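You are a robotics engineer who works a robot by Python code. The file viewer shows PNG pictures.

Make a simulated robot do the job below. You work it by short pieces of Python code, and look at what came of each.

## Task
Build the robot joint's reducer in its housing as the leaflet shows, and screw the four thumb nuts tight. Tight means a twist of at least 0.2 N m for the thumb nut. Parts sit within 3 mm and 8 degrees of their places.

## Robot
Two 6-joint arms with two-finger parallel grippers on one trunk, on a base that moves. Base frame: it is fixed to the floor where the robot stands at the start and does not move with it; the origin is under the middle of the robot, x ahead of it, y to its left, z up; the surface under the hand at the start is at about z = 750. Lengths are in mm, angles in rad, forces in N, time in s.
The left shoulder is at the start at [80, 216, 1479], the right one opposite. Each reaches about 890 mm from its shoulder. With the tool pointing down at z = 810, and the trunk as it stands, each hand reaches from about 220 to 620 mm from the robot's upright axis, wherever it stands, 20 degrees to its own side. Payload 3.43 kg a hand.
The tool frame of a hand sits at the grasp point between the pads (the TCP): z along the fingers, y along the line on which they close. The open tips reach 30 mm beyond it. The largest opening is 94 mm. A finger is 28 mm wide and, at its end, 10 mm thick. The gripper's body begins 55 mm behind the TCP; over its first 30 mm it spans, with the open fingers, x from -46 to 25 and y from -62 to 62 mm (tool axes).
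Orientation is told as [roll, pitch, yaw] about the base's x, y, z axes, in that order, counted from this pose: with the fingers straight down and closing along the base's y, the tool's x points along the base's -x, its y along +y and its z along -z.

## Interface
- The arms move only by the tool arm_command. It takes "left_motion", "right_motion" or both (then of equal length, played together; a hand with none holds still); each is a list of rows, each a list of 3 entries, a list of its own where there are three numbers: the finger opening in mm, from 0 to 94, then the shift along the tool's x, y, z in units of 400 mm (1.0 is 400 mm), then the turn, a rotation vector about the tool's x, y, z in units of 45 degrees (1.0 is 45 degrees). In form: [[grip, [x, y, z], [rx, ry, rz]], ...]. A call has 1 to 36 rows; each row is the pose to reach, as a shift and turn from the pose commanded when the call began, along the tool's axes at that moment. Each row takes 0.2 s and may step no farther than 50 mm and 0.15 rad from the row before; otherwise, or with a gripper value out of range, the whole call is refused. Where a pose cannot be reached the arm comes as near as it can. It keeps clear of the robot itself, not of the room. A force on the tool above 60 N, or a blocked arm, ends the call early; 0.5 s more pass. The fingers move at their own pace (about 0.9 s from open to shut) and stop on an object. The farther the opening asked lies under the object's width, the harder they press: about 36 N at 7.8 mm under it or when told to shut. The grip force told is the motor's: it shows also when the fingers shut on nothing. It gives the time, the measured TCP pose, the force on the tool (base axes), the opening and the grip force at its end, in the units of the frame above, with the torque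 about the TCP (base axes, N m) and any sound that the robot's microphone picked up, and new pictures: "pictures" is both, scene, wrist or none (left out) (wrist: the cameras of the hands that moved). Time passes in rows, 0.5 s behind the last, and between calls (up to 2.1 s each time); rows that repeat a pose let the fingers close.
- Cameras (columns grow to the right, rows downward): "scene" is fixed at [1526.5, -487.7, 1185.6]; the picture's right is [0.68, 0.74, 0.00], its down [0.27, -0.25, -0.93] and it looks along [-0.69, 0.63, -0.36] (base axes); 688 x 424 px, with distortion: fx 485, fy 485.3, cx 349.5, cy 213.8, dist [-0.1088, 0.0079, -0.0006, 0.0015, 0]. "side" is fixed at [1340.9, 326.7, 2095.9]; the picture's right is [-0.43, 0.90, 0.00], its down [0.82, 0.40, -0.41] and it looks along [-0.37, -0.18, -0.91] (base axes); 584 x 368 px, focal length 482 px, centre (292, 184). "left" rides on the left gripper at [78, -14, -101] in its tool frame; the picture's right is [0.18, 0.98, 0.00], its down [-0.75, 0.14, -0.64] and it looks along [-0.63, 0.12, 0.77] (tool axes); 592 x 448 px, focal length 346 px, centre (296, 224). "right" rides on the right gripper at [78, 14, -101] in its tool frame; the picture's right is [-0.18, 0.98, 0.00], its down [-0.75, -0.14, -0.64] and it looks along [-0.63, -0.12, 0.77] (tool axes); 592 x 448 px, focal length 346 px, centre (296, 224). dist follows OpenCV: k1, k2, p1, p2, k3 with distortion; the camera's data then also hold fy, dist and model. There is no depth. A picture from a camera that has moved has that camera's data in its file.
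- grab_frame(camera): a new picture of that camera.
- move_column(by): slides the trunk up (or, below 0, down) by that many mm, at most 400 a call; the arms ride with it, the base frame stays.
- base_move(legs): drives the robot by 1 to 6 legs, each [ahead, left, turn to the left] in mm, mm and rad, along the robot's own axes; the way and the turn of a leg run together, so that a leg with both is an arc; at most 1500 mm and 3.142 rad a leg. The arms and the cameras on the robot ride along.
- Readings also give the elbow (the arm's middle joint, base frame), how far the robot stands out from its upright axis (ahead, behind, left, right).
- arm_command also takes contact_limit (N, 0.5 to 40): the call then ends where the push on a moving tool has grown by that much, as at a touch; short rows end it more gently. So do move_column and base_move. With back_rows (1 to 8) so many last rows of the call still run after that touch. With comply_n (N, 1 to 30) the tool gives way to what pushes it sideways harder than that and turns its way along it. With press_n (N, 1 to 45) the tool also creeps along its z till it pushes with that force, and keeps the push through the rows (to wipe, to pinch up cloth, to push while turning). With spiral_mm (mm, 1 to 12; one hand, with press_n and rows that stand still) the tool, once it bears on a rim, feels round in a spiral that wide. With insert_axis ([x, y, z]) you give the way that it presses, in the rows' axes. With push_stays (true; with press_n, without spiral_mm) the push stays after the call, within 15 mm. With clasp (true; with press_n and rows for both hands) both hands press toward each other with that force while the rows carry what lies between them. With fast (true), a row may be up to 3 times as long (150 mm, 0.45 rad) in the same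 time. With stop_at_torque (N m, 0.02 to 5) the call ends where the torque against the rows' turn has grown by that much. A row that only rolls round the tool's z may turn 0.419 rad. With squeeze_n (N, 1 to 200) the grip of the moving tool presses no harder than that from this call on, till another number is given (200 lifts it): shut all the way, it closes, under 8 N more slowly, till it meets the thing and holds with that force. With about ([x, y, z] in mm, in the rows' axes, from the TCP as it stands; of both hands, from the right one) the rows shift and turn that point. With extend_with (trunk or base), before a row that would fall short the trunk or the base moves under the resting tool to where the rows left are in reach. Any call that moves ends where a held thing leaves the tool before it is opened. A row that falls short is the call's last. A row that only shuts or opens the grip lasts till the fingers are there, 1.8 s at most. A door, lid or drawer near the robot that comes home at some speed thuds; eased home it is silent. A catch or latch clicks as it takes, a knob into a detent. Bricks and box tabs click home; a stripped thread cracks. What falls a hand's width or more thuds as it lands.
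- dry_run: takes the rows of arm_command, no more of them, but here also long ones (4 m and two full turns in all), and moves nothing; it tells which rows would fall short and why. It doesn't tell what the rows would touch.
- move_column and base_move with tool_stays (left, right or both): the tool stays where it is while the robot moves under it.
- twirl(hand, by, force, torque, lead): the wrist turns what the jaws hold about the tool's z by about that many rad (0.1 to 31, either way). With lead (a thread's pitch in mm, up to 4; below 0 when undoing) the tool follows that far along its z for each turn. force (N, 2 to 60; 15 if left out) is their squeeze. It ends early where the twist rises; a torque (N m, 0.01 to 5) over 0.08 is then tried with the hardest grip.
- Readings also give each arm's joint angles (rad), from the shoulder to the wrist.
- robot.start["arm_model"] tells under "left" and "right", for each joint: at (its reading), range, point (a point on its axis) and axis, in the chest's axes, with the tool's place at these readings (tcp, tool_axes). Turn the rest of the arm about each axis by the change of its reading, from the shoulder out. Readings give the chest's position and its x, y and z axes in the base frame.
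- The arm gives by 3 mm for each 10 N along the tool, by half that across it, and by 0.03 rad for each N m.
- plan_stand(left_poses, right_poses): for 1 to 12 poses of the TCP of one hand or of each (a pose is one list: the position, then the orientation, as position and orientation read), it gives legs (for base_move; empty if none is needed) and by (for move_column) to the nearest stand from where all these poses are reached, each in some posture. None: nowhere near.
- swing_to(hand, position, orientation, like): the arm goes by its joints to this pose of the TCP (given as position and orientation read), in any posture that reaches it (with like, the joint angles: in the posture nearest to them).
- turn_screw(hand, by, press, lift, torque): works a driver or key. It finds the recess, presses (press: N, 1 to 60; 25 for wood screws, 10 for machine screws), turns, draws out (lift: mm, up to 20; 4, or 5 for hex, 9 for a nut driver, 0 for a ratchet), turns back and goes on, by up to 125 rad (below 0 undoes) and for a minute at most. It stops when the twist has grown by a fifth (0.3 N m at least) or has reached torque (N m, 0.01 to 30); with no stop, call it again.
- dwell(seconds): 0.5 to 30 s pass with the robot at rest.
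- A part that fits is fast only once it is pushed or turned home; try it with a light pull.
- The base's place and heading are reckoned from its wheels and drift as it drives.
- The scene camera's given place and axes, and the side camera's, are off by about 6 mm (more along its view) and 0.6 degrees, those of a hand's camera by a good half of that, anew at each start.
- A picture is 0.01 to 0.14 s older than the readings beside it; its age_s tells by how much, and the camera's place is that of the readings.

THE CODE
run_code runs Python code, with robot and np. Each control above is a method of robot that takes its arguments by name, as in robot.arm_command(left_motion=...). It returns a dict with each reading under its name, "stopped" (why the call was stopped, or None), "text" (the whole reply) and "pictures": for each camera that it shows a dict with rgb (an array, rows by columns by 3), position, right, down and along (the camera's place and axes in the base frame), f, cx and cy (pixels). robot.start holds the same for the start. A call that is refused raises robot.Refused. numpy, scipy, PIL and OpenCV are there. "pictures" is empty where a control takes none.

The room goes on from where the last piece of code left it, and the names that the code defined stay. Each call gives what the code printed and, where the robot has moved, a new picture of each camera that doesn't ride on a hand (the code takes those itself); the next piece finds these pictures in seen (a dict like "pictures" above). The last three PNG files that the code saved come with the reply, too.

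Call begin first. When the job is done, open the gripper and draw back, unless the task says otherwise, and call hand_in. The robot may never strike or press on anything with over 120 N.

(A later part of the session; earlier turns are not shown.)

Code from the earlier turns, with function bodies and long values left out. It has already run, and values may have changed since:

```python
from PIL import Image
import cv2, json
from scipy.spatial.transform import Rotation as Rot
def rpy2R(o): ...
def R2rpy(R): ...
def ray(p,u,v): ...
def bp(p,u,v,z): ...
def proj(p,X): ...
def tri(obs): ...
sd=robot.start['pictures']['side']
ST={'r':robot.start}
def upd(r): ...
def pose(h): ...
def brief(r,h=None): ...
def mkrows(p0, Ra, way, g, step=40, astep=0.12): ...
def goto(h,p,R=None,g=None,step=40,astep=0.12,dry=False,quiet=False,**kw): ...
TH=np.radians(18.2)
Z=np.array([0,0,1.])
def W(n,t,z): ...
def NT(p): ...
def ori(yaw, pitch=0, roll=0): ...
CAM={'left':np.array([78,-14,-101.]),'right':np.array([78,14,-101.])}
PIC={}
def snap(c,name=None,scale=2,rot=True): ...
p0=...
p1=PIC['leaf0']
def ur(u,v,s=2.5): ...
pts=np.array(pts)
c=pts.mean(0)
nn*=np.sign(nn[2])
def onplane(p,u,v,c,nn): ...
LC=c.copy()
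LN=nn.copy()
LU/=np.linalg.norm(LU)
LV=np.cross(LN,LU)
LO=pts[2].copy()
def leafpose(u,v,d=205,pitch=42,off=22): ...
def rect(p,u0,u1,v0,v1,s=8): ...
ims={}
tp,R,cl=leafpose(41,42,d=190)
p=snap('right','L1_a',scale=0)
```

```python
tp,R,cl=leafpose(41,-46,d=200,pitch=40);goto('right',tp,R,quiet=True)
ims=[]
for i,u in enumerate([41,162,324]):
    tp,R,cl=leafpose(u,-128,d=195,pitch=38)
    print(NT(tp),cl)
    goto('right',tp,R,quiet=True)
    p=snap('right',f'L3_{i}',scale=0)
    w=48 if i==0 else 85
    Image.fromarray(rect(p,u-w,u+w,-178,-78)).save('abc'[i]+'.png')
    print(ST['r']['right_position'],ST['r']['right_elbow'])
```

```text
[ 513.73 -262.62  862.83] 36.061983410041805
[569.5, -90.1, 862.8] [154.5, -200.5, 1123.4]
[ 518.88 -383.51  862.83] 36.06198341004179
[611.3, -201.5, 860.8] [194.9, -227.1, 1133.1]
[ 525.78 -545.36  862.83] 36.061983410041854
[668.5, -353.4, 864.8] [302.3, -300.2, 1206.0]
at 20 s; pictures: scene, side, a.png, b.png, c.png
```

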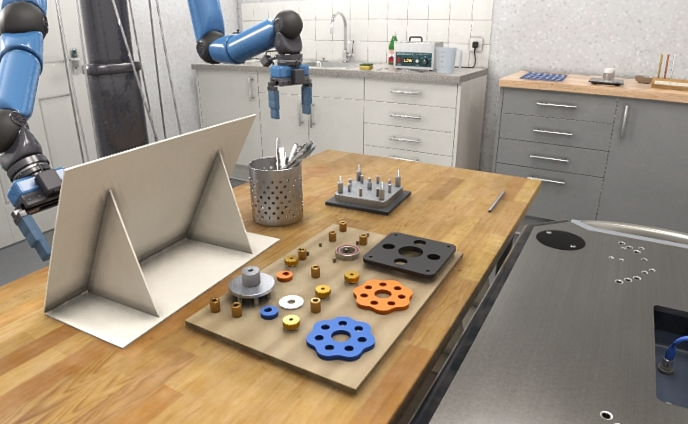

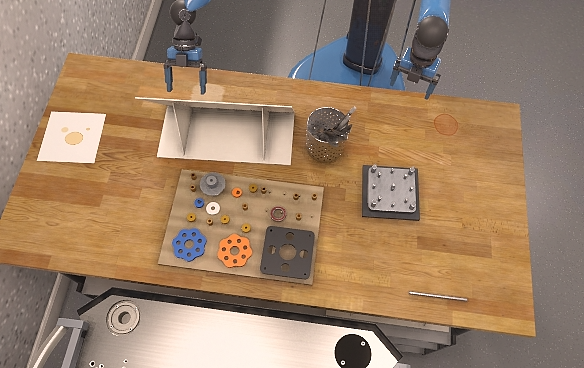

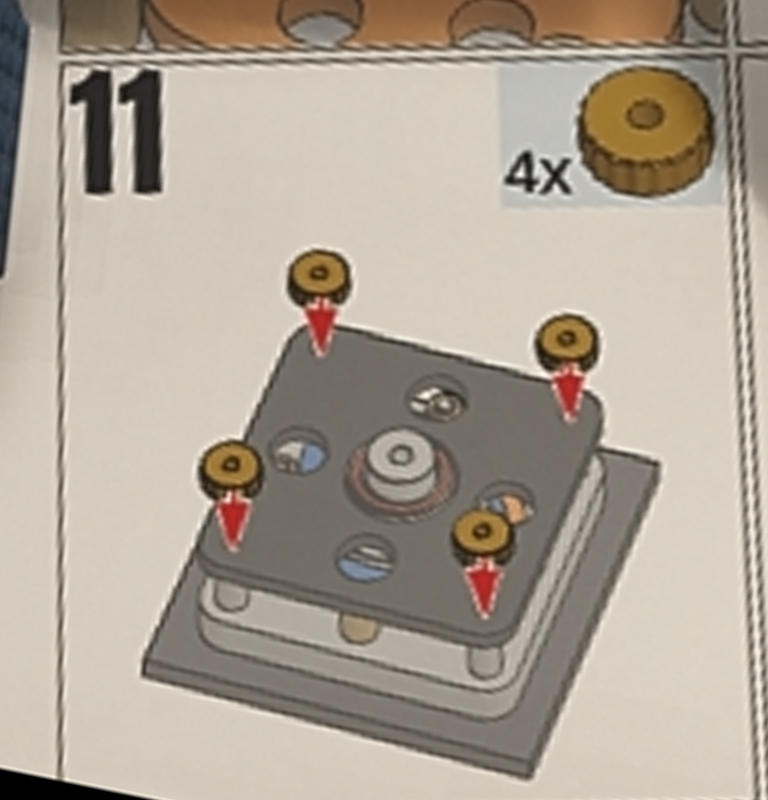

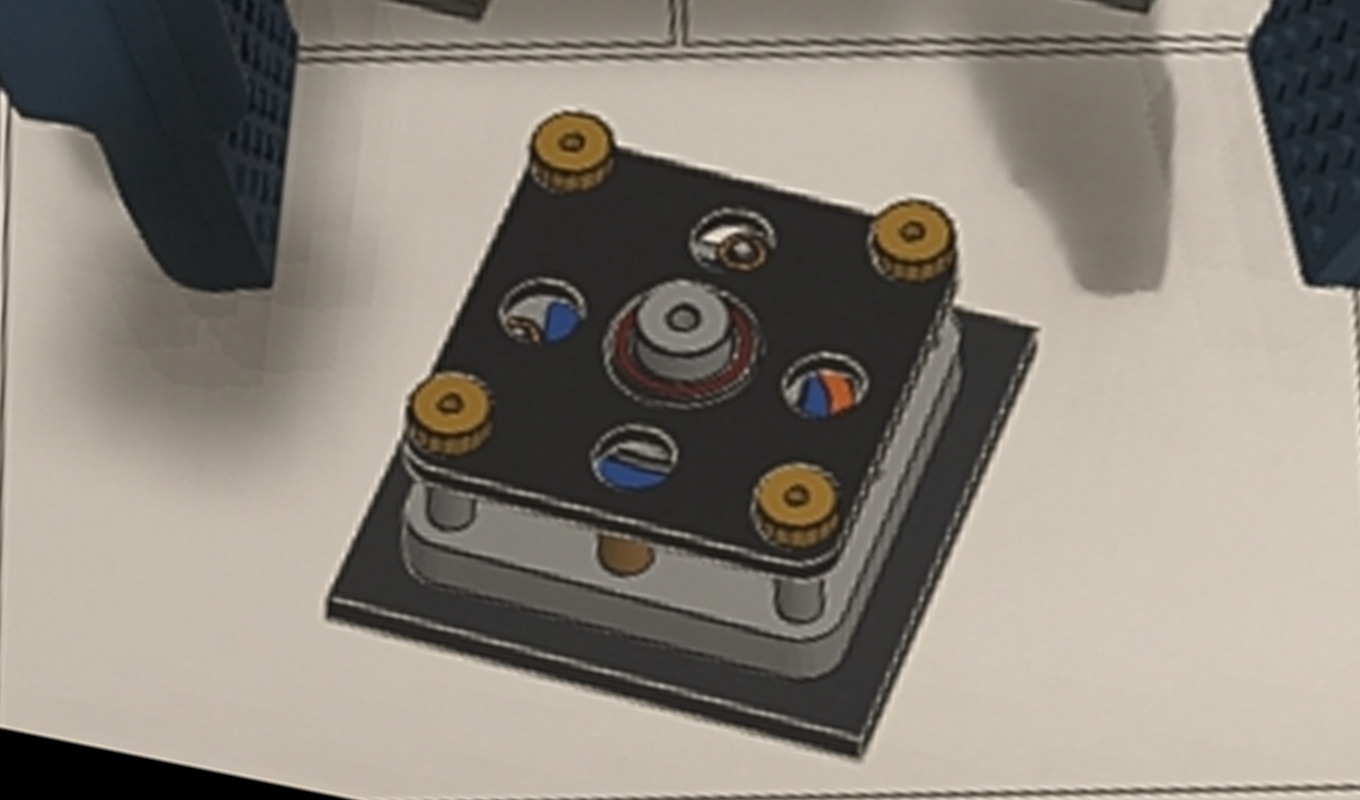

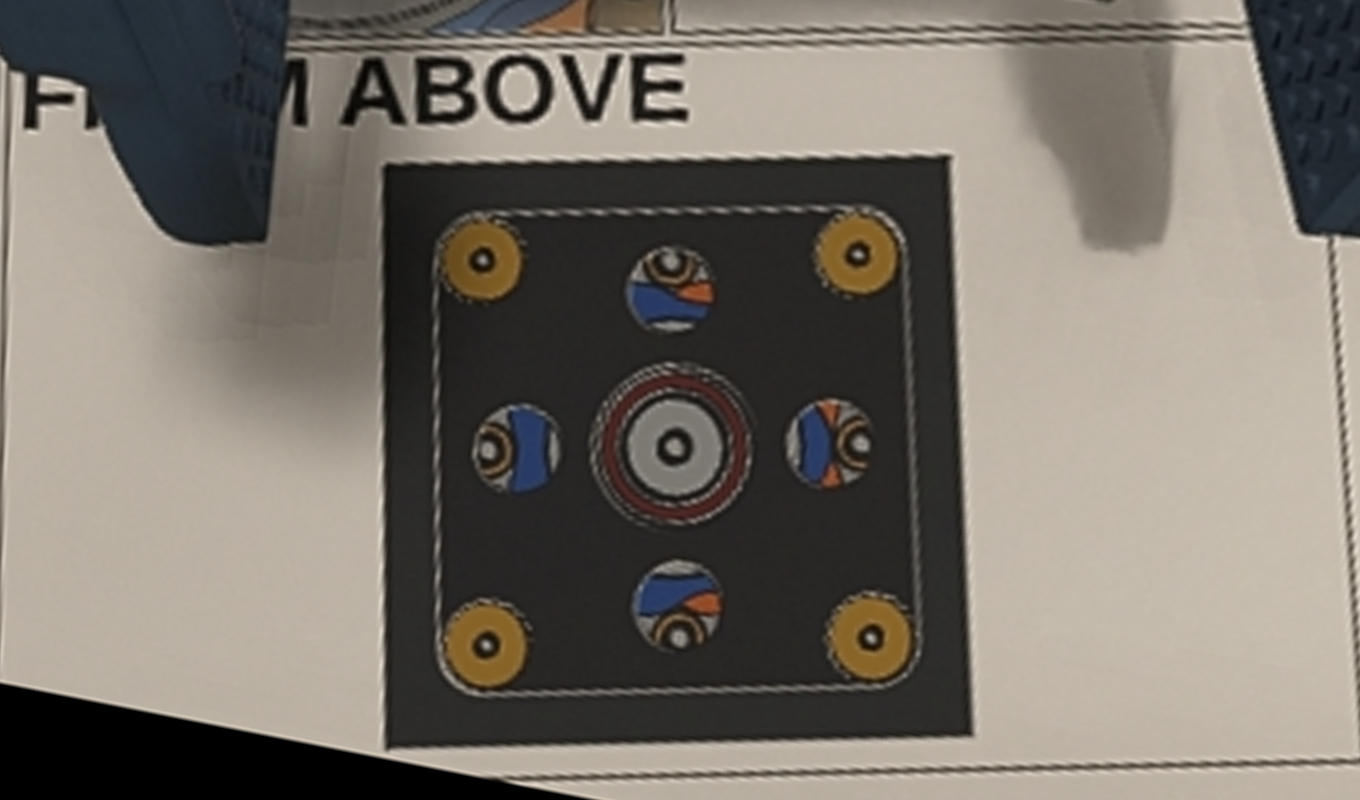

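```python
goto('right',W(420,-500,930),ori(20,20),quiet=True)
goto('right',W(250,-400,900),ori(30,10))
p=snap('right','under',scale=0)
Image.fromarray(p['rgb'][::-1,::-1]).resize((1184,896),Image.LANCZOS).save('a.png')
goto('right',W(230,-380,900),ori(85,-5))
p=snap('right','under2',scale=0)
Image.fromarray(p['rgb'][::-1,::-1]).resize((1184,896),Image.LANCZOS).save('b.png')
print(ST['r']['text'])
```

```text
right p [364.5, -299.6, 898.7] o [0.001, -0.18, 0.517] F [0.4, 0.1, 0.3] T [0.04, 0.0, -0.02] w 94.1 g 0.0
   {'stopped': None, 'time': 23.5, "right joints allow a turn about the tool's z of": [3.84, -2.094]}
right p [335.5, -287.1, 898.9] o [0.005, 0.092, 1.492] F [0.3, -0.2, 0.4] T [-0.01, -0.01, 0.01] w 94.1 g 0.1
   {'stopped': None, 'time': 25.7, "right joints allow a turn about the tool's z of": [4.712, -1.222]}
time: 25.7
left_position: [452.0, 281.5, 977.2]
left_orientation: [0.001, -0.001, 0.001]
left_contact_force: [0.4, 0.4, -0.2]
left_wrist_torque: [-0.01, -0.01, 0.0]
left_width: 94.1
left_grasp_force: 0.1
left_joint angles: [0.176, 0.079, 0.0, 1.799, 0.0, -1.878, -0.176]
left_elbow: [141.5, 226.7, 1121.4]
right_position: [335.5, -287.1, 898.9]
right_orientation: [0.005, 0.092, 1.492]
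right_contact_force: [0.3, -0.2, 0.4]
right_wrist_torque: [-0.01, -0.01, 0.01]
right_width: 94.1
right_grasp_force: 0.1
right_joint angles: [0.204, -0.255, 0.0, 1.899, -0.093, -1.637, -1.703]
right_elbow: [23.8, -206.0, 1118.7]
right joints allow a turn about the tool's z of: [4.712, -1.222]
trunk travel left (down, up): [-811.0, 29.0]
robot x, y, heading: [2.2, 2.0, 0.005]
stands out: [499.0, 332.0, 344.0, 380.0]
chest position: [0.1, 0.5, 1479.3]
chest axes: [[1.0, 0.0, 0.0], [0.0, 1.0, -0.0001], [0.0, 0.0001, 1.0]]
at 26 s; pictures: scene, side, a.png, b.png
```

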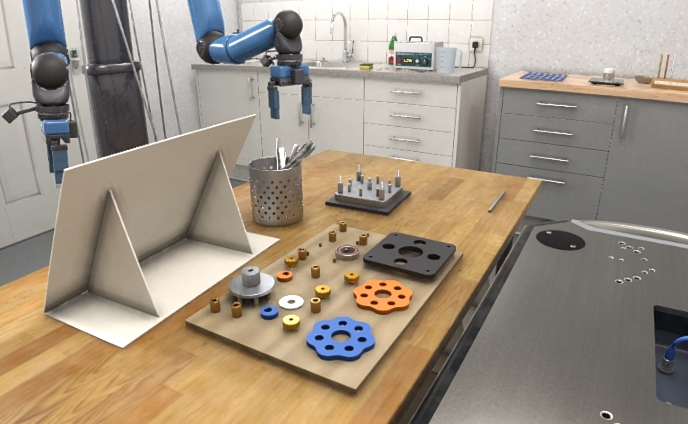

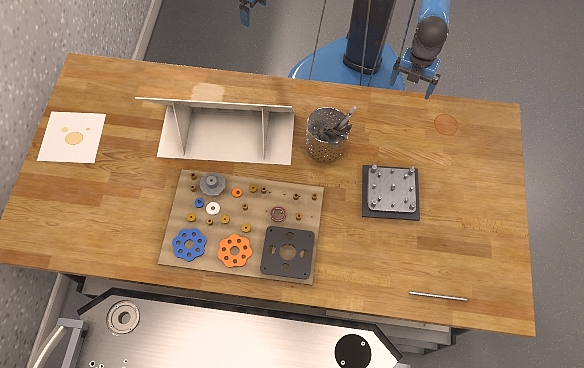

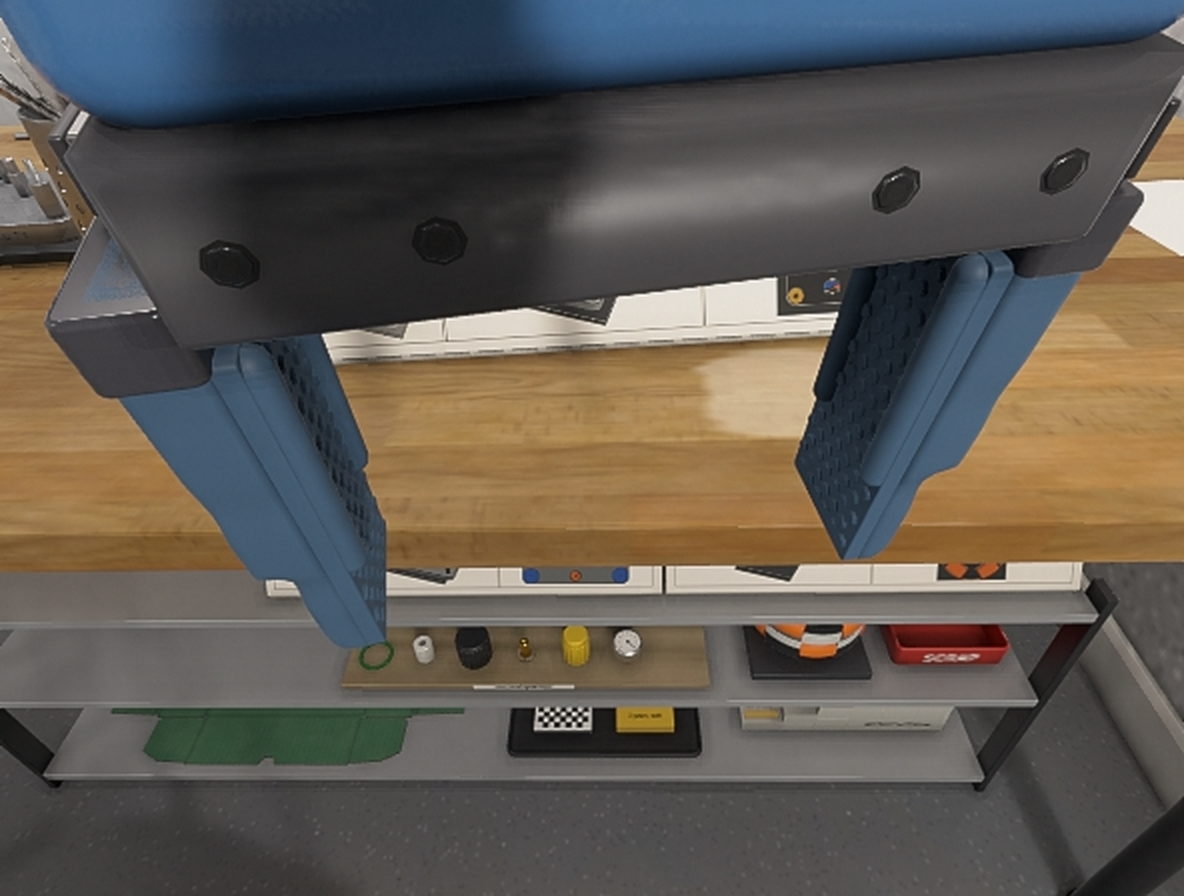

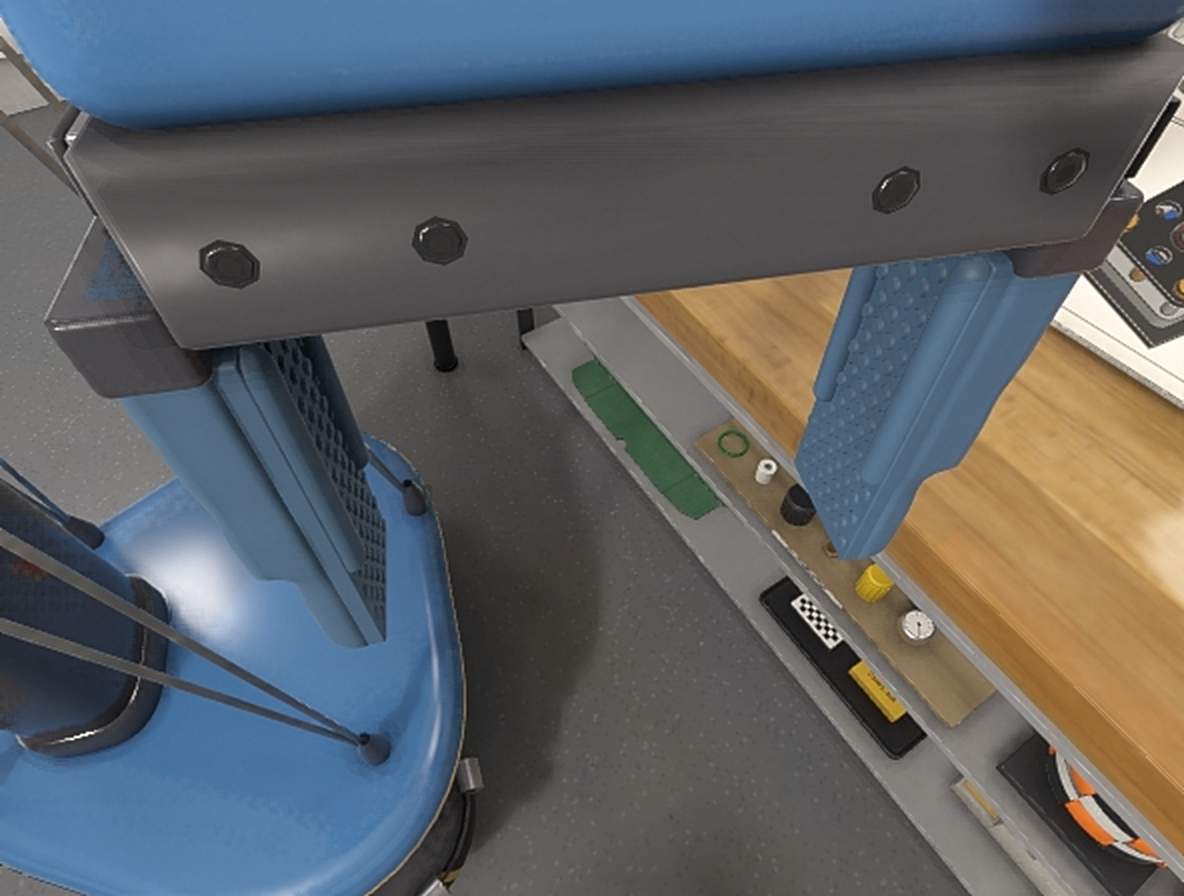

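```python
pu=PIC['under'];pv=PIC['under2']
print('shelf feet',NT(bp(pu,*ur(985,790,2),0)),NT(bp(pu,*ur(52,785,2),0)),NT(bp(pv,*ur(527,347,2),0)))
print('leg',NT(bp(pv,*ur(447,368,2),0)),NT(bp(pu,*ur(1075,896,2),0)))
print('edge',[NT(bp(pu,*ur(u,v,2),750)) for u,v in [(50,527),(600,527),(1150,523)]])
for nm,a,b in [('ring',(376,655),(733,443)),('gauge',(627,640),(918,625)),('boardcorner',(342,686),(695,438)),('yellow',(575,633),(876,580))]:
    X,e=tri([(pu,*ur(*a,2)),(pv,*ur(*b,2))]);print(nm,NT(X),np.array(e))
for z in (150,200,250,300):
    print(z,[bp(pv,*ur(u,v,2),z)[:2] for u,v in [(373,755),(415,510),(465,680),(440,550),(90,540),(475,800)]])
print('floor',bp(pv,*ur(478,830,2),30))
```

```text
shelf feet [ 592.02 -900.18    0.  ] [596.45 414.29   0.  ] [608.28 412.62   0.  ]
leg [451.86 448.25   0.  ] [ 464.9  -956.21    0.  ]
edge [array([ 383.76, -129.37,  750.  ]), array([ 379.88, -393.86,  750.  ]), array([ 378.71, -641.6 ,  750.  ])]
ring [650.91 -97.06 242.84] [3.53 3.53]
gauge [ 632.84 -410.32  296.21] [2.09 2.09]
boardcorner [607.45 -67.24 248.24] [5.96 5.96]
yellow [ 589.69 -356.44  369.22] [0.07 0.07]
150 [array([ 125.61, -133.66]), array([211.01, 177.37]), array([241.25, -76.33]), array([236.36, 106.13]), array([-223.13,  242.78]), array([ 230.89, -210.07])]
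200 [array([ 136.73, -146.45]), array([217.16, 146.48]), array([245.64, -92.45]), array([241.04,  79.38]), array([-191.71,  208.08]), array([ 235.89, -218.41])]
250 [array([ 147.85, -159.24]), array([223.31, 115.59]), array([ 250.03, -108.58]), array([245.71,  52.64]), array([-160.29,  173.39]), array([ 240.88, -226.76])]
300 [array([ 158.97, -172.03]), array([229.46,  84.7 ]), array([ 254.43, -124.7 ]), array([250.39,  25.89]), array([-128.87,  138.69]), array([ 245.88, -235.1 ])]
floor [ 216.88 -224.2    30.  ]
at 26 s; pictures: none, as the robot has not moved
```

```python
LOG=[]
def note_left():
    r=ST['r'];LOG.append(r['left_position']+r['left_orientation']+r['left_joint angles'])
goto('right',[330,-330,960],ori(110,10),quiet=True);note_left()
p=snap('right','under3',scale=0)
Image.fromarray(p['rgb'][::-1,::-1]).resize((1184,896),Image.LANCZOS).save('a.png')
goto('right',[330,-330,1060],ori(125,25),quiet=True);note_left()
p=snap('right','under4',scale=0)
Image.fromarray(p['rgb'][::-1,::-1]).resize((1184,896),Image.LANCZOS).save('b.png')
for i in range(3):
    upd(robot.dwell(seconds=0.5));note_left()
np.set_printoptions(precision=3)
print(np.array(LOG))
Image.fromarray(seen['side']['rgb'][0:110,270:450]).resize((1440,880),Image.LANCZOS).save('c.png')
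```

```text
[[452.2   281.2   977.2     0.001  -0.001   0.001   0.176   0.079   0.      1.799   0.     -1.878  -0.176]
 [452.3   281.3   977.1     0.001  -0.001   0.001   0.176   0.079   0.      1.799   0.     -1.878  -0.176]
 [452.    281.5   977.2     0.001  -0.001   0.001   0.176   0.079   0.      1.799   0.     -1.878  -0.176]
 [452.1   281.4   977.2     0.001  -0.001   0.001   0.176   0.079   0.      1.799   0.     -1.878  -0.176]
 [452.1   281.4   977.2     0.001  -0.001   0.001   0.176   0.079   0.      1.799   0.     -1.878  -0.176]]
at 29 s; pictures: scene, side, a.png, b.png, c.png
```

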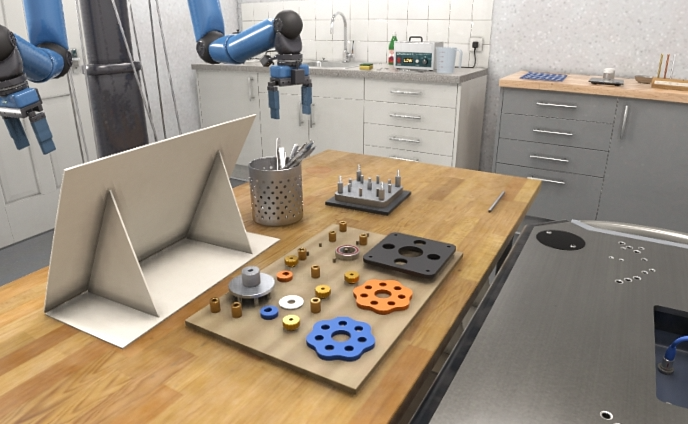

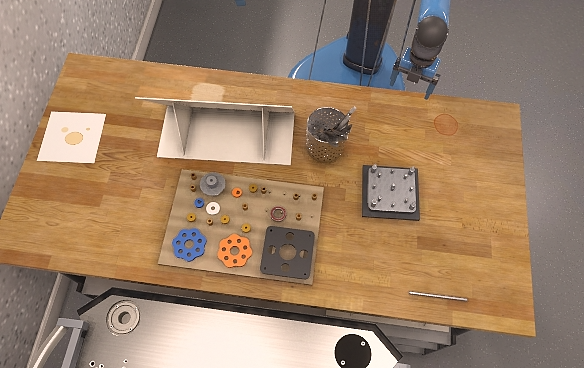

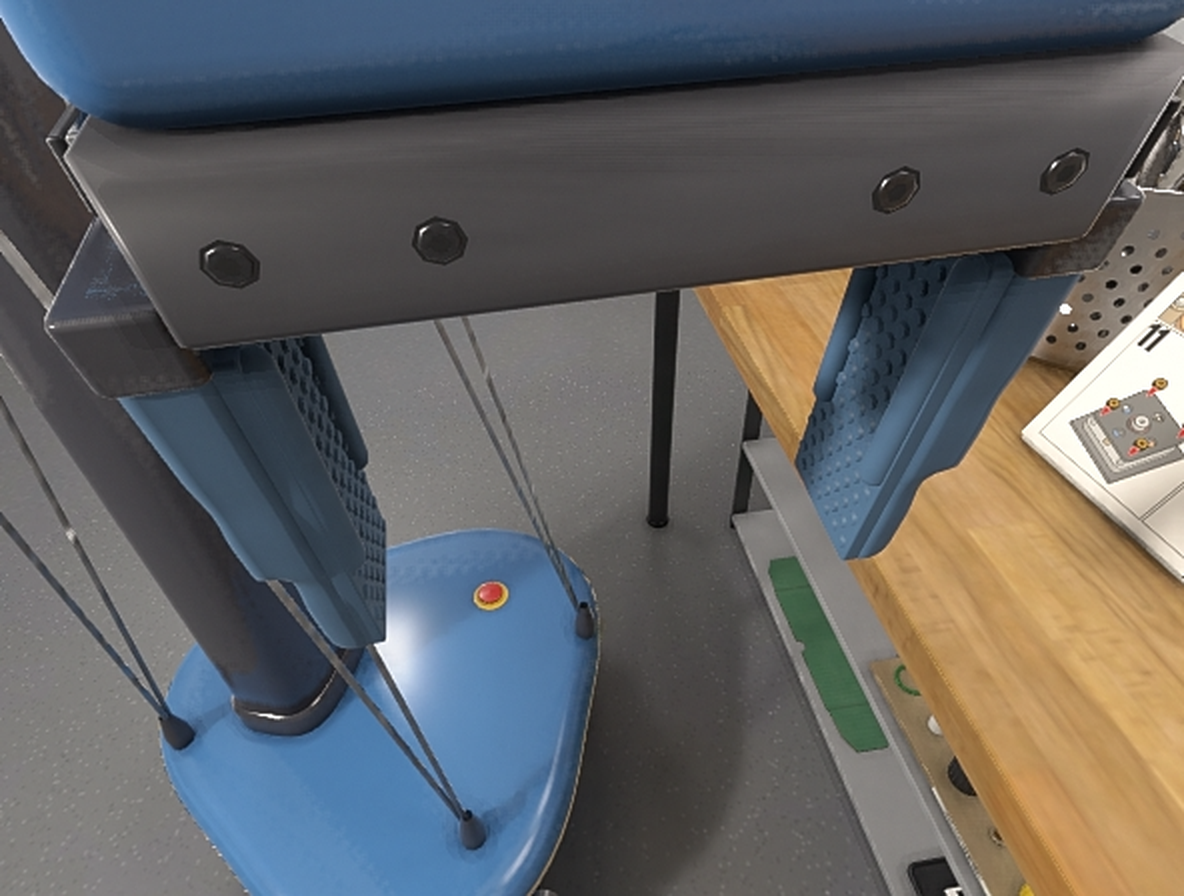

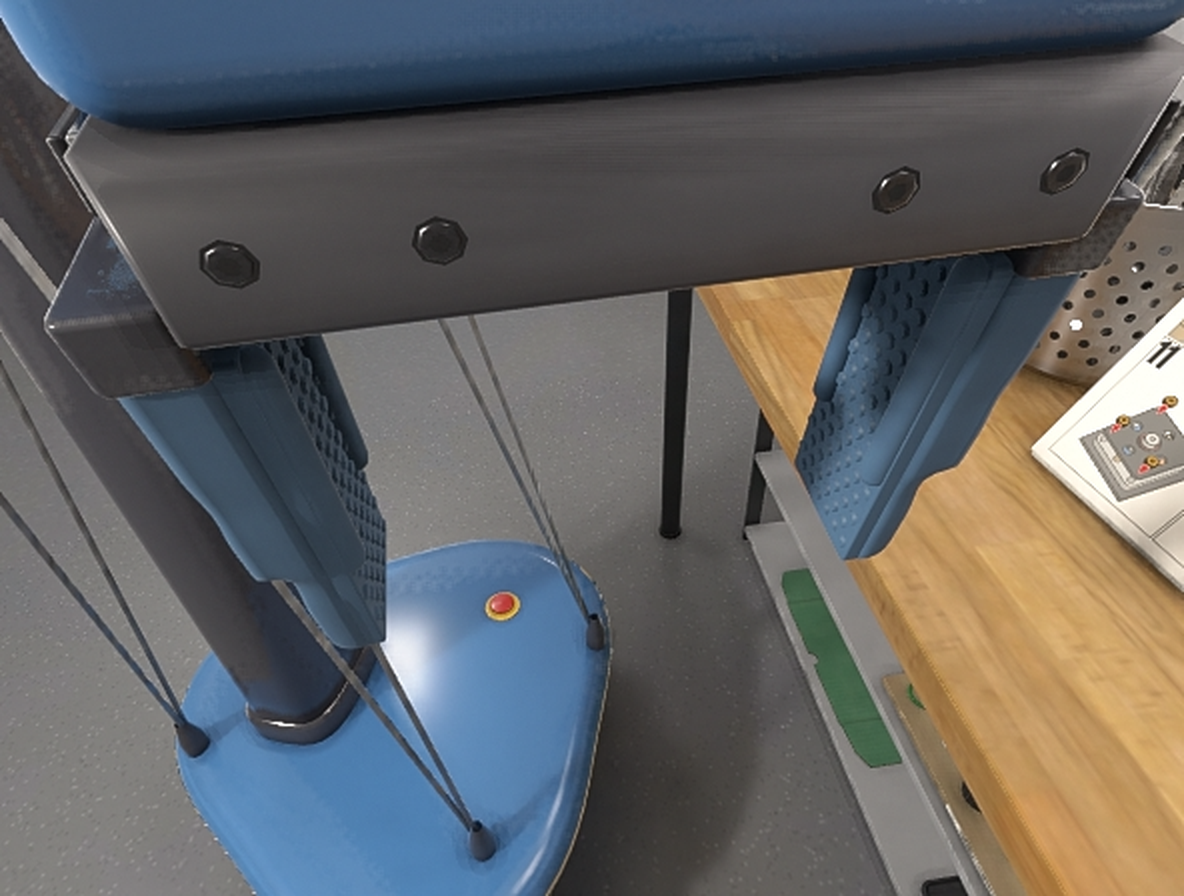

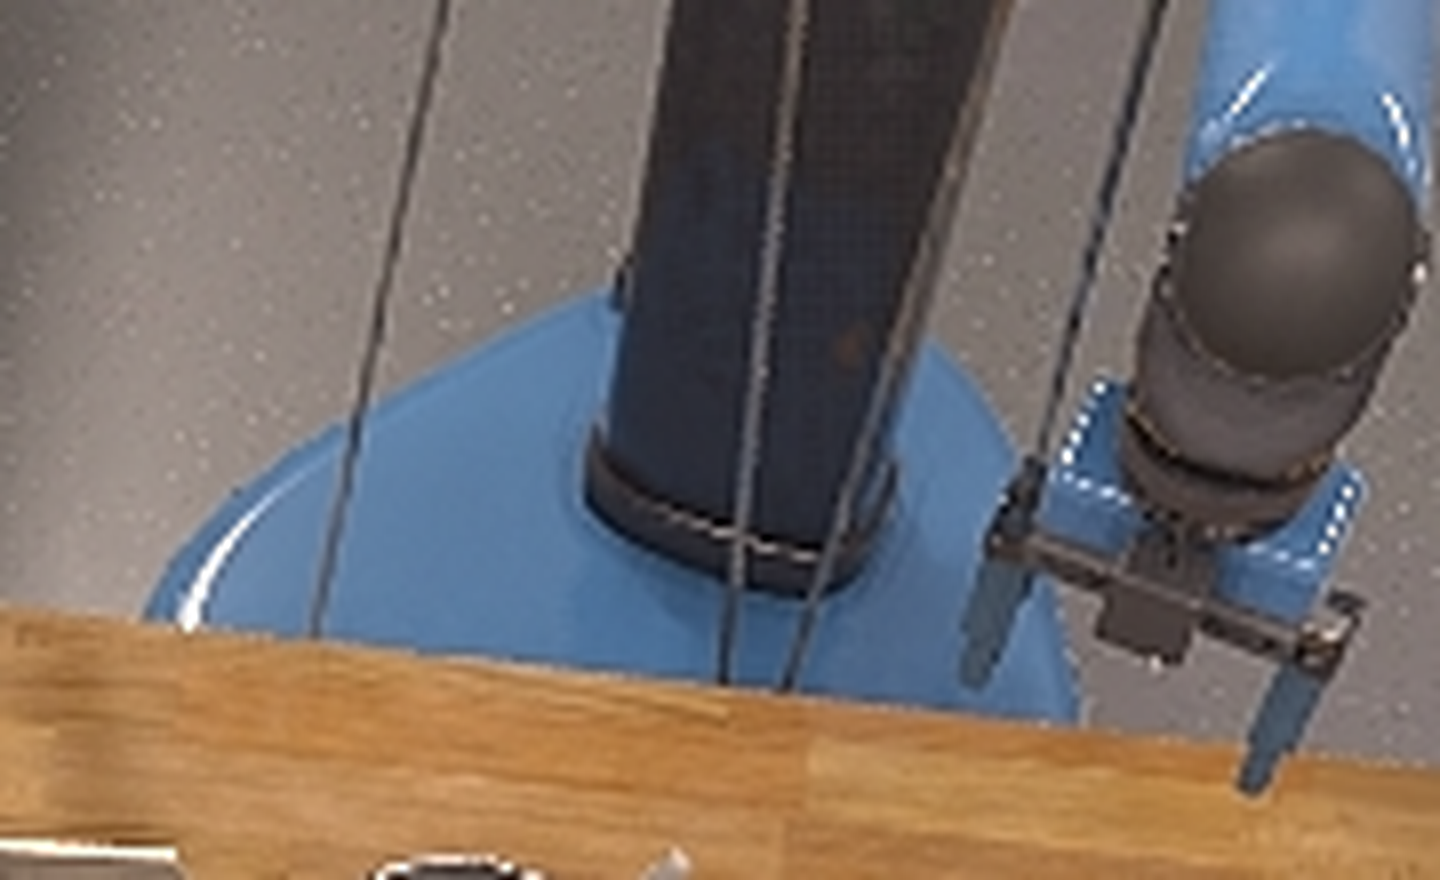

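```python
print(ST['r']['text'])
for k in ['under2','under3','under4']: print(PIC[k]['position'],R2rpy(PIC[k]['tcp'][1]))
p3=PIC['under3']
for nm,o in [('anchorR',[(pv,*ur(373,748,2)),(p3,*ur(472,830,2))]),('anchorL',[(pv,*ur(415,500,2)),(p3,*ur(585,622,2))]),('leg',[(pv,*ur(447,368,2)),(p3,*ur(658,524,2))]),('anchorBack',[(p3,*ur(178,735,2)),(sd,270+620/8,290/8)])]:
    X,e=tri(o);print(nm,X,np.array(e))
print([bp(p3,*ur(u,v,2),200)[:2] for u,v in [(472,830),(585,622),(178,735),(598,650),(570,790),(540,885),(550,545),(470,530),(290,700)]])
```

```text
time: 29.0
left_position: [452.1, 281.4, 977.2]
left_orientation: [0.001, -0.001, 0.001]
left_contact_force: [-0.7, -0.5, -0.2]
left_mean force: [0.24, -0.52, 0.06]
left_wrist_torque: [0.01, -0.03, 0.03]
left_width: 94.1
left_grasp_force: 0.1
left_joint angles: [0.176, 0.079, 0.0, 1.799, 0.0, -1.878, -0.176]
left_elbow: [141.5, 226.7, 1121.4]
right_position: [330.2, -328.7, 969.3]
right_orientation: [0.002, -0.188, 1.935]
right_contact_force: [0.2, 0.6, 0.1]
right_mean force: [0.23, -0.32, 0.63]
right_wrist_torque: [0.0, -0.01, -0.01]
right_width: 94.1
right_grasp_force: 0.0
right_joint angles: [0.517, -0.131, 0.0, 1.997, 0.131, -2.009, -2.403]
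right_elbow: [70.7, -206.3, 1115.4]
trunk travel left (down, up): [-811.0, 29.0]
robot x, y, heading: [2.2, 2.0, 0.005]
stands out: [499.0, 332.0, 344.0, 450.0]
chest position: [0.2, 0.4, 1479.3]
chest axes: [[1.0, 0.0, -0.0002], [0.0, 1.0, 0.0], [0.0002, 0.0, 1.0]]
[ 316.7 -353.4 1009.1] [0.005 0.092 1.492]
[ 347.4 -423.5 1049.6] [-0.007 -0.172  1.92 ]
[ 352.5 -423.7 1056.3] [ 0.    -0.187  1.935]
anchorR [ 166.433 -171.555  323.619] [1.72 1.72]
anchorL [237.887  72.149 342.549] [1.919 1.919]
leg [293.059 555.349  16.532] [4.261 4.261]
anchorBack [-191.936 -120.572  306.318] [3.408 3.408]
[array([ 137.593, -128.166]), array([217.795, 173.339]), array([-273.852,  -75.692]), array([244.026, 129.514]), array([241.067, -66.495]), array([ 227.657, -170.978]), array([135.607, 312.859]), array([ -4.388, 326.502]), array([-153.167,   -7.851])]
at 29 s; pictures: none, as the robot has not moved
```

```python
from scipy.optimize import least_squares
AM=robot.start['arm_model']
def fk(h,q,pts=False):
    m=AM[h];Rm=np.eye(3);tm=np.zeros(3);P=[]
    for i in range(7):
        a=np.array(m['axis'][i]);pt=np.array(m['point'][i])
        P.append(Rm@pt+tm)
        if i==2: continue
        Ri=Rot.from_rotvec(a/np.linalg.norm(a)*(q[i]-m['at'][i])).as_matrix()
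        tm=Rm@(pt-Ri@pt)+tm;Rm=Rm@Ri
    p=Rm@np.array(m['tcp'])+tm;R=Rm@np.array(m['tool_axes']).T
    return (p,R,np.array(P)) if pts else (p,R)
r=ST['r'];pp,RR,P=fk('right',r['right_joint angles'],True);print(pp+r['chest position'],R2rpy(RR),P+r['chest position'])
L1=np.linalg.norm(P[3]-P[1]);L2=np.linalg.norm(P[5]-P[3]);print(L1,L2)
def planar(S,Wr):
    d=Wr-S;hz=np.hypot(d[0],d[1]);D=np.linalg.norm(d)
    if D>L1+L2-6: return None
    a=np.arccos((L1**2+D*D-L2**2)/(2*L1*D));el=np.arctan2(d[2],hz)-a
    u=np.array([d[0]/hz,d[1]/hz,0]);E=S+L1*(np.cos(el)*u+np.sin(el)*Z)
    f=Wr-E;return E,np.degrees(np.arctan2(f[2],np.hypot(f[0],f[1])))
def seg_pts(a,b,n=25): return a+(b-a)*np.linspace(0,1,n)[:,None]
OBS=np.vstack([seg_pts(np.array([659,-200,1021.]),np.array([678,-620,1021.]),60),
  np.array([[620+60*np.cos(a),-100+60*np.sin(a),900] for a in np.linspace(0,6.3,20)]),np.array([[620+70*np.cos(a),-80+70*np.sin(a),965] for a in np.linspace(0,6.3,20)])])
parts={}
for n,(u,v) in dict(r1=(267,180),r2=(265,240),hub=(360,220),camO=(484,262),camB=(296,314),wash=(364,340),n1=(565,240),r3=(619,250),r4=(780,282),r5=(872,282),r6=(525,333),bear=(692,370),r7=(793,383),n2=(257,387),r8=(348,408),n3=(425,397),n4=(530,440),discB=(247,520),discO=(474,553),cover=(738,560),house=(1262,245)).items():
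    parts[n]=NT(bp(sd,140+u/5,140+v/5,780))+np.array([-12,-5,0]);print(n,parts[n].round())
def evalstand(n,t,hd):
    a=np.radians(hd);S2=np.array([n+80*np.cos(a)+216*np.sin(a),t+80*np.sin(a)-216*np.cos(a)])
    out={}
    for k,p in parts.items():
        Wr=np.array([p[0],p[1],(790 if k!='house' else 805)+205.]);best=(-999,0)
        j1=np.degrees(np.arctan2(p[1]-S2[1],p[0]-S2[0]))-hd
        for zs in range(1150,1500,10):
            res=planar(np.array([*S2,zs]),Wr)
            if res is None: continue
            E,sl=res
            A=np.vstack([seg_pts(np.array([*S2,zs]),E),seg_pts(E,Wr)])
            cl=np.min(np.linalg.norm(A[:,None]-OBS[None],axis=2))
            if cl>best[0]: best=(round(cl),zs,round(sl),round(j1))
        out[k]=best
    return out
for st in [(210,-120,45),(210,-200,45),(210,-60,45),(210,-160,35)]:
    print(st,evalstand(*st))
```

```text
[ 330.33  -329.733  970.986] [ 0.001 -0.188  1.933] [[  79.8   -215.3   1581.4  ]
 [  79.885 -215.346 1479.5  ]
 [  67.595 -208.284 1371.774]
 [  70.755 -210.014 1115.35 ]
 [ 164.572 -263.356 1109.517]
 [ 344.14  -365.555 1172.359]
 [ 339.425 -353.341 1103.595]]
364.3032527990932 319.6601114246804
r1 [ 789. -490.  780.]
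r2 [ 828. -482.  780.]
hub [ 808. -429.  780.]
camO [ 825. -350.  780.]
camB [ 872. -454.  780.]
wash [ 883. -411.  780.]
n1 [ 805. -305.  780.]
r3 [ 807. -272.  780.]
r4 [ 815. -175.  780.]
r5 [ 807. -121.  780.]
r6 [ 867. -319.  780.]
bear [ 876. -218.  780.]
r7 [ 877. -159.  780.]
n2 [ 920. -467.  780.]
r8 [ 926. -412.  780.]
n3 [ 913. -369.  780.]
n4 [ 931. -304.  780.]
discB [ 999. -455.  780.]
discO [1002. -324.  780.]
cover [ 986. -176.  780.]
house [753. 107. 780.]
(210, -120, 45) {'r1': (91, 1150, 30, -81), 'r2': (106, 1150, 27, -78), 'hub': (102, 1150, 31, -74), 'camO': (112, 1150, 33, -63), 'camB': (118, 1150, 25, -73), 'wash': (124, 1150, 26, -68), 'n1': (104, 1150, 35, -58), 'r3': (94, 1150, 35, -53), 'r4': (52, 1490, -28, -39), 'r5': (68, 1490, -28, -31), 'r6': (105, 1490, -37, -58), 'bear': (109, 1490, -37, -45), 'r7': (116, 1490, -38, -38), 'n2': (96, 1150, 19, -72), 'r8': (108, 1400, -28, -66), 'n3': (114, 1150, 24, -62), 'n4': (120, 1430, -32, -55), 'discB': (67, 1250, -14, -67), 'discO': (89, 1320, -19, -56), 'cover': (104, 1360, -23, -41), 'house': (126, 1490, -33, -1)}
(210, -200, 45) {'r1': (92, 1150, 34, -73), 'r2': (109, 1150, 31, -69), 'hub': (103, 1150, 34, -64), 'camO': (112, 1150, 34, -53), 'camB': (123, 1150, 28, -64), 'wash': (128, 1150, 28, -59), 'n1': (104, 1150, 36, -46), 'r3': (105, 1150, 36, -41), 'r4': (76, 1240, 19, -28), 'r5': (65, 1490, -31, -21), 'r6': (127, 1150, 31, -48), 'bear': (104, 1150, 30, -35), 'r7': (104, 1470, -34, -28), 'n2': (112, 1150, 23, -64), 'r8': (117, 1430, -32, -58), 'n3': (125, 1150, 26, -53), 'n4': (115, 1150, 25, -46), 'discB': (76, 1300, -17, -60), 'discO': (103, 1340, -22, -48), 'cover': (91, 1340, -20, -33), 'house': (121, 1440, -31, 5)}
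(210, -60, 45) {'r1': (88, 1150, 26, -87), 'r2': (101, 1150, 24, -84), 'hub': (100, 1150, 29, -80), 'camO': (80, 1150, 31, -71), 'camB': (107, 1150, 21, -78), 'wash': (96, 1190, 17, -74), 'n1': (76, 1160, 32, -66), 'r3': (69, 1150, 34, -62), 'r4': (59, 1490, -28, -48), 'r5': (81, 1490, -27, -40), 'r6': (97, 1470, -34, -65), 'bear': (115, 1490, -38, -53), 'r7': (117, 1490, -37, -45), 'n2': (78, 1150, 14, -77), 'r8': (89, 1150, 18, -72), 'n3': (96, 1400, -26, -68), 'n4': (109, 1410, -28, -61), 'discB': (28, 1170, -6, -72), 'discO': (74, 1290, -15, -61), 'cover': (107, 1360, -22, -47), 'house': (116, 1490, -27, -7)}
(210, -160, 35) {'r1': (89, 1150, 32, -62), 'r2': (105, 1150, 29, -59), 'hub': (100, 1150, 32, -54), 'camO': (109, 1150, 33, -43), 'camB': (117, 1150, 26, -54), 'wash': (121, 1150, 26, -49), 'n1': (101, 1150, 34, -37), 'r3': (103, 1150, 34, -32), 'r4': (73, 1240, 18, -19), 'r5': (72, 1490, -33, -12), 'r6': (122, 1150, 29, -38), 'bear': (106, 1470, -36, -26), 'r7': (94, 1450, -31, -20), 'n2': (113, 1150, 20, -54), 'r8': (116, 1150, 21, -48), 'n3': (125, 1150, 24, -44), 'n4': (117, 1150, 22, -36), 'discB': (61, 1260, -14, -50), 'discO': (77, 1300, -17, -38), 'cover': (79, 1310, -18, -24), 'house': (111, 1420, -26, 13)}
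at 29 s; pictures: none, as the robot has not moved
```

```python
import time
from scipy.spatial import cKDTree
def mkobs():
    o=[]
    for s in np.linspace(0,1,30):
        o.append(seg_pts(np.array([659-120*s,-200,1021.-270*s]),np.array([678-120*s,-620,1021.-270*s]),45))
    for z in np.linspace(760,900,10): o.append(np.array([[620+60*np.cos(a),-100+60*np.sin(a),z] for a in np.linspace(0,6.3,20)]))
    o.append(np.array([[610+r*np.cos(a),-70+r*np.sin(a),965] for a in np.linspace(0,6.3,20) for r in (30,70)]))
    return np.vstack(o)
OBS=mkobs();KD=cKDTree(OBS)
def armclear(S,Wr):
    res=planar(S,Wr)
    if res is None: return None
    E,sl=res
    u=(Wr-S)*[1,1,0];u/=np.linalg.norm(u);s2=np.radians(sl+6.7)
    F=Wr-216*(np.cos(s2)*u+np.sin(s2)*Z)
    A=np.vstack([seg_pts(S,E),seg_pts(E,F,10),seg_pts(F,Wr)])
    return KD.query(A)[0].min(),sl
def evalS(S2):
    out={}
    for k,p in parts.items():
        Wr=np.array([p[0],p[1],(790 if k!='house' else 805)+205.]);best=(-999,0)
        for zs in range(1200,1508,6):
            res=armclear(np.array([*S2,zs]),Wr)
            if res and res[0]>best[0]: best=(round(res[0]),zs)
        out[k]=best
    return out
for S2 in [(420,-400),(420,-330),(420,-260),(440,-260),(440,-200),(440,-120),(440,0)]:
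    print(S2,' '.join(f'{k}:{v[0]}@{v[1]}' for k,v in evalS(S2).items()))
```

```text
(420, -400) r1:26@1506 r2:51@1506 hub:34@1506 camO:48@1506 camB:84@1494 wash:89@1488 n1:38@1506 r3:43@1506 r4:66@1494 r5:66@1476 r6:82@1494 bear:79@1458 r7:80@1434 n2:91@1446 r8:96@1446 n3:93@1458 n4:95@1428 discB:91@1338 discO:94@1332 cover:76@1290 house:72@1308
(420, -330) r1:33@1506 r2:64@1506 hub:39@1506 camO:47@1506 camB:83@1482 wash:89@1482 n1:34@1506 r3:37@1506 r4:56@1506 r5:68@1506 r6:83@1500 bear:89@1482 r7:85@1464 n2:86@1428 r8:89@1434 n3:95@1458 n4:92@1434 discB:88@1320 discO:94@1338 cover:92@1332 house:96@1404
(420, -260) r1:48@1506 r2:70@1488 hub:50@1506 camO:53@1506 camB:77@1458 wash:84@1464 n1:35@1506 r3:36@1506 r4:46@1506 r5:58@1506 r6:88@1500 bear:94@1494 r7:87@1482 n2:79@1398 r8:88@1416 n3:92@1446 n4:95@1434 discB:76@1284 discO:92@1332 cover:101@1356 house:112@1470
(440, -260) r1:42@1506 r2:71@1500 hub:44@1506 camO:46@1506 camB:84@1476 wash:91@1482 n1:32@1506 r3:32@1506 r4:41@1506 r5:51@1506 r6:80@1506 bear:92@1506 r7:96@1500 n2:90@1422 r8:99@1440 n3:96@1464 n4:107@1458 discB:93@1320 discO:116@1368 cover:117@1386 house:113@1482
(440, -200) r1:53@1494 r2:67@1470 hub:60@1506 camO:55@1506 camB:76@1446 wash:84@1458 n1:36@1506 r3:35@1506 r4:41@1506 r5:62@1506 r6:93@1506 bear:91@1506 r7:97@1506 n2:91@1392 r8:97@1416 n3:94@1446 n4:103@1446 discB:82@1278 discO:107@1350 cover:116@1392 house:111@1506
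(440, -120) r1:47@1440 r2:60@1416 hub:61@1470 camO:75@1500 camB:66@1392 wash:79@1416 n1:48@1506 r3:44@1506 r4:60@1506 r5:83@1506 r6:91@1482 bear:96@1500 r7:109@1506 n2:69@1320 r8:83@1362 n3:93@1410 n4:103@1422 discB:-999@0 discO:100@1314 cover:130@1392 house:102@1506
(440, 0) r1:14@1302 r2:22@1266 hub:42@1368 camO:64@1428 camB:34@1248 wash:51@1296 n1:65@1476 r3:70@1494 r4:96@1506 r5:83@1506 r6:70@1410 bear:109@1464 r7:136@1488 n2:-999@0 r8:44@1224 n3:70@1308 n4:87@1344 discB:-999@0 discO:-999@0 cover:145@1356 house:110@1506
at 29 s; pictures: none, as the robot has not moved
```

```python
r=upd(robot.arm_command(right_motion=[[94,[0,0,0],[0,0,0]]]));brief(r,'right')
goto('right',[450,-260,1000],ori(20,20))
goto('right',[520,-230,1170],ori(0,45))
r=upd(robot.move_column(by=20));brief(r)
print(r['text'])
```

```text
right p [330.1, -328.7, 969.4] o [0.002, -0.188, 1.935] F [-1.0, -0.1, 0.1] T [0.03, 0.0, -0.02] w 94.1 g 0.1
   {'stopped': None, 'time': 29.3, "right joints allow a turn about the tool's z of": [5.411, -0.524]}
right p [448.8, -262.0, 1001.8] o [0.002, -0.355, 0.344] F [0.7, 0.1, 0.6] T [-0.03, -0.04, -0.01] w 94.1 g 0.0
   {'stopped': None, 'time': 32.7, "right joints allow a turn about the tool's z of": [3.491, -2.443]}
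right p [522.2, -227.0, 1168.0] o [-0.002, -0.779, 0.001] F [0.4, 0.2, -0.2] T [-0.01, 0.01, 0.02] w 94.1 g 0.0
   {'stopped': None, 'time': 34.2, "right joints allow a turn about the tool's z of": [2.967, -2.967]}
left p [451.8, 281.6, 996.0] o [0.001, -0.001, 0.001] F [-0.4, -0.8, -0.2] T [-0.01, 0.02, -0.03] w 94.1 g 0.1
right p [522.1, -227.8, 1188.2] o [-0.002, -0.781, 0.001] F [-0.4, 0.4, -0.1] T [0.03, 0.0, -0.04] w 94.1 g 0.2
   {'stopped': None, 'time': 35.2}
time: 35.2
left_position: [451.8, 281.6, 996.0]
left_orientation: [0.001, -0.001, 0.001]
left_contact_force: [-0.4, -0.8, -0.2]
left_wrist_torque: [-0.01, 0.02, -0.03]
left_width: 94.1
left_grasp_force: 0.1
left_joint angles: [0.176, 0.077, 0.0, 1.805, 0.0, -1.881, -0.175]
left_elbow: [143.8, 226.2, 1140.2]
right_position: [522.1, -227.8, 1188.2]
right_orientation: [-0.002, -0.781, 0.001]
right_contact_force: [-0.4, 0.4, -0.1]
right_wrist_torque: [0.03, 0.0, -0.04]
right_width: 94.1
right_grasp_force: 0.2
right_joint angles: [0.042, 0.024, 0.0, 2.327, 0.03, -1.571, -0.031]
right_elbow: [126.2, -217.3, 1135.5]
trunk travel left (down, up): [-831.0, 9.0]
robot x, y, heading: [2.2, 2.0, 0.005]
stands out: [553.0, 332.0, 344.0, 304.0]
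chest position: [0.8, 0.3, 1497.9]
chest axes: [[1.0, 0.0, 0.0], [0.0, 1.0, 0.0], [0.0, 0.0, 1.0]]
at 35 s; pictures: scene, side
```

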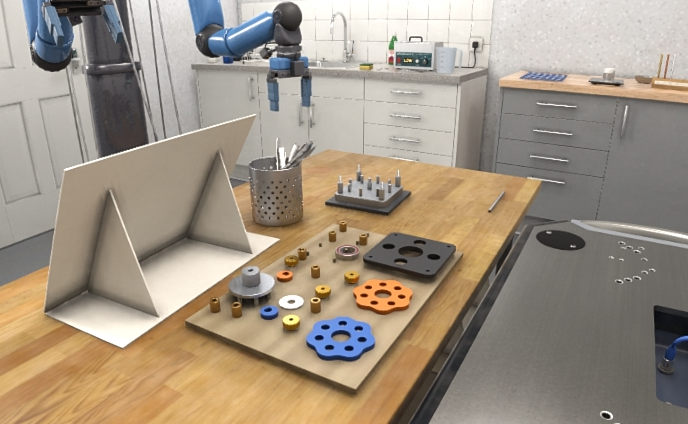

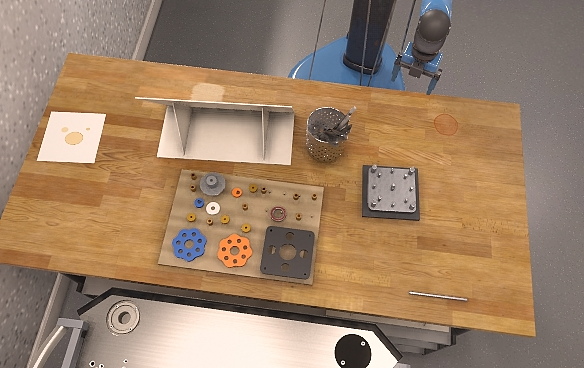

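```python
r=upd(robot.base_move(legs=[[0,0,float(np.radians(68.2))]]));print(r['stopped'],r['robot x, y, heading'],r['stands out'])
def drive_to(n,t,hd=None,**kw):
    x,y,a=ST['r']['robot x, y, heading'];d=W(n,t,0)[:2]-[x,y]
    leg=[float(d[0]*np.cos(a)+d[1]*np.sin(a)),float(-d[0]*np.sin(a)+d[1]*np.cos(a)),0.]
    legs=[leg]
    if hd is not None: legs.append([0,0,float(np.radians(hd)+TH-a)])
    r=upd(robot.base_move(legs=legs,**kw));print(r['stopped'],r['robot x, y, heading'],NT(r['chest position']),r.get('sound'))
    return r
r=drive_to(160,-75)
print(r['text'])
```

```text
None [-1.3, -2.7, 1.168] [553.0, 399.0, 364.0, 361.0]
None [175.6, -18.5, 1.162] [ 156.735  -72.059 1496.7  ] None
time: 40.1
left_position: [91.5, 507.4, 995.6]
left_orientation: [-0.003, -0.001, 1.165]
left_contact_force: [-0.9, -0.3, 0.5]
left_wrist_torque: [0.02, 0.0, -0.04]
left_width: 94.1
left_grasp_force: 0.1
left_joint angles: [0.176, 0.079, 0.0, 1.805, 0.0, -1.881, -0.175]
left_elbow: [21.5, 198.9, 1142.3]
right_position: [587.1, 369.8, 1190.4]
right_orientation: [-0.005, -0.782, 1.171]
right_contact_force: [-1.2, 0.0, -0.2]
right_wrist_torque: [0.02, 0.0, 0.01]
right_width: 94.1
right_grasp_force: 0.0
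right_joint angles: [0.04, 0.024, 0.0, 2.327, 0.03, -1.571, -0.031]
right_elbow: [426.1, 8.9, 1137.1]
trunk travel left (down, up): [-830.0, 10.0]
robot x, y, heading: [175.6, -18.5, 1.162]
stands out: [552.0, 371.0, 360.0, 365.0]
chest position: [171.4, -19.5, 1496.7]
chest axes: [[0.3941, 0.919, 0.0007], [-0.919, 0.3941, -0.0034], [-0.0034, 0.0007, 1.0]]
at 40 s; pictures: scene, side
```

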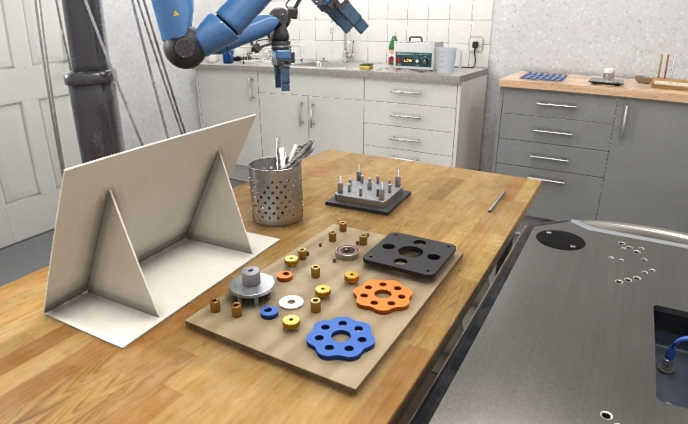

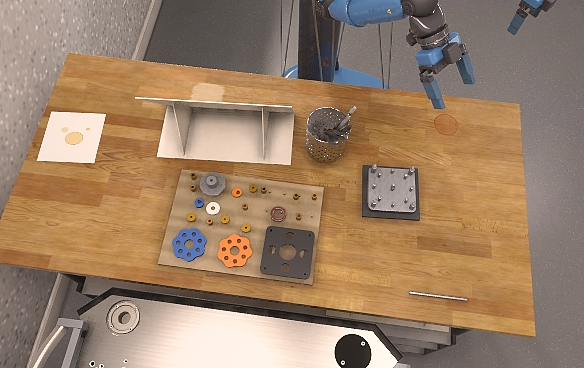

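```python
goto('left',W(270,420,930),ori(-72,5))
p=snap('left','gap',scale=0)
Image.fromarray(p['rgb'][::-1,::-1]).resize((1184,896),Image.LANCZOS).save('a.png')
```

```text
left p [128.4, 482.4, 931.4] o [0.0, -0.084, -1.255] F [0.4, 0.5, -0.1] T [0.01, -0.01, 0.0] w 94.1 g 0.0
   {'stopped': None, 'time': 44.8, "left joints allow a turn about the tool's z of": [0.349, -5.411]}
at 45 s; pictures: scene, side, a.png
```

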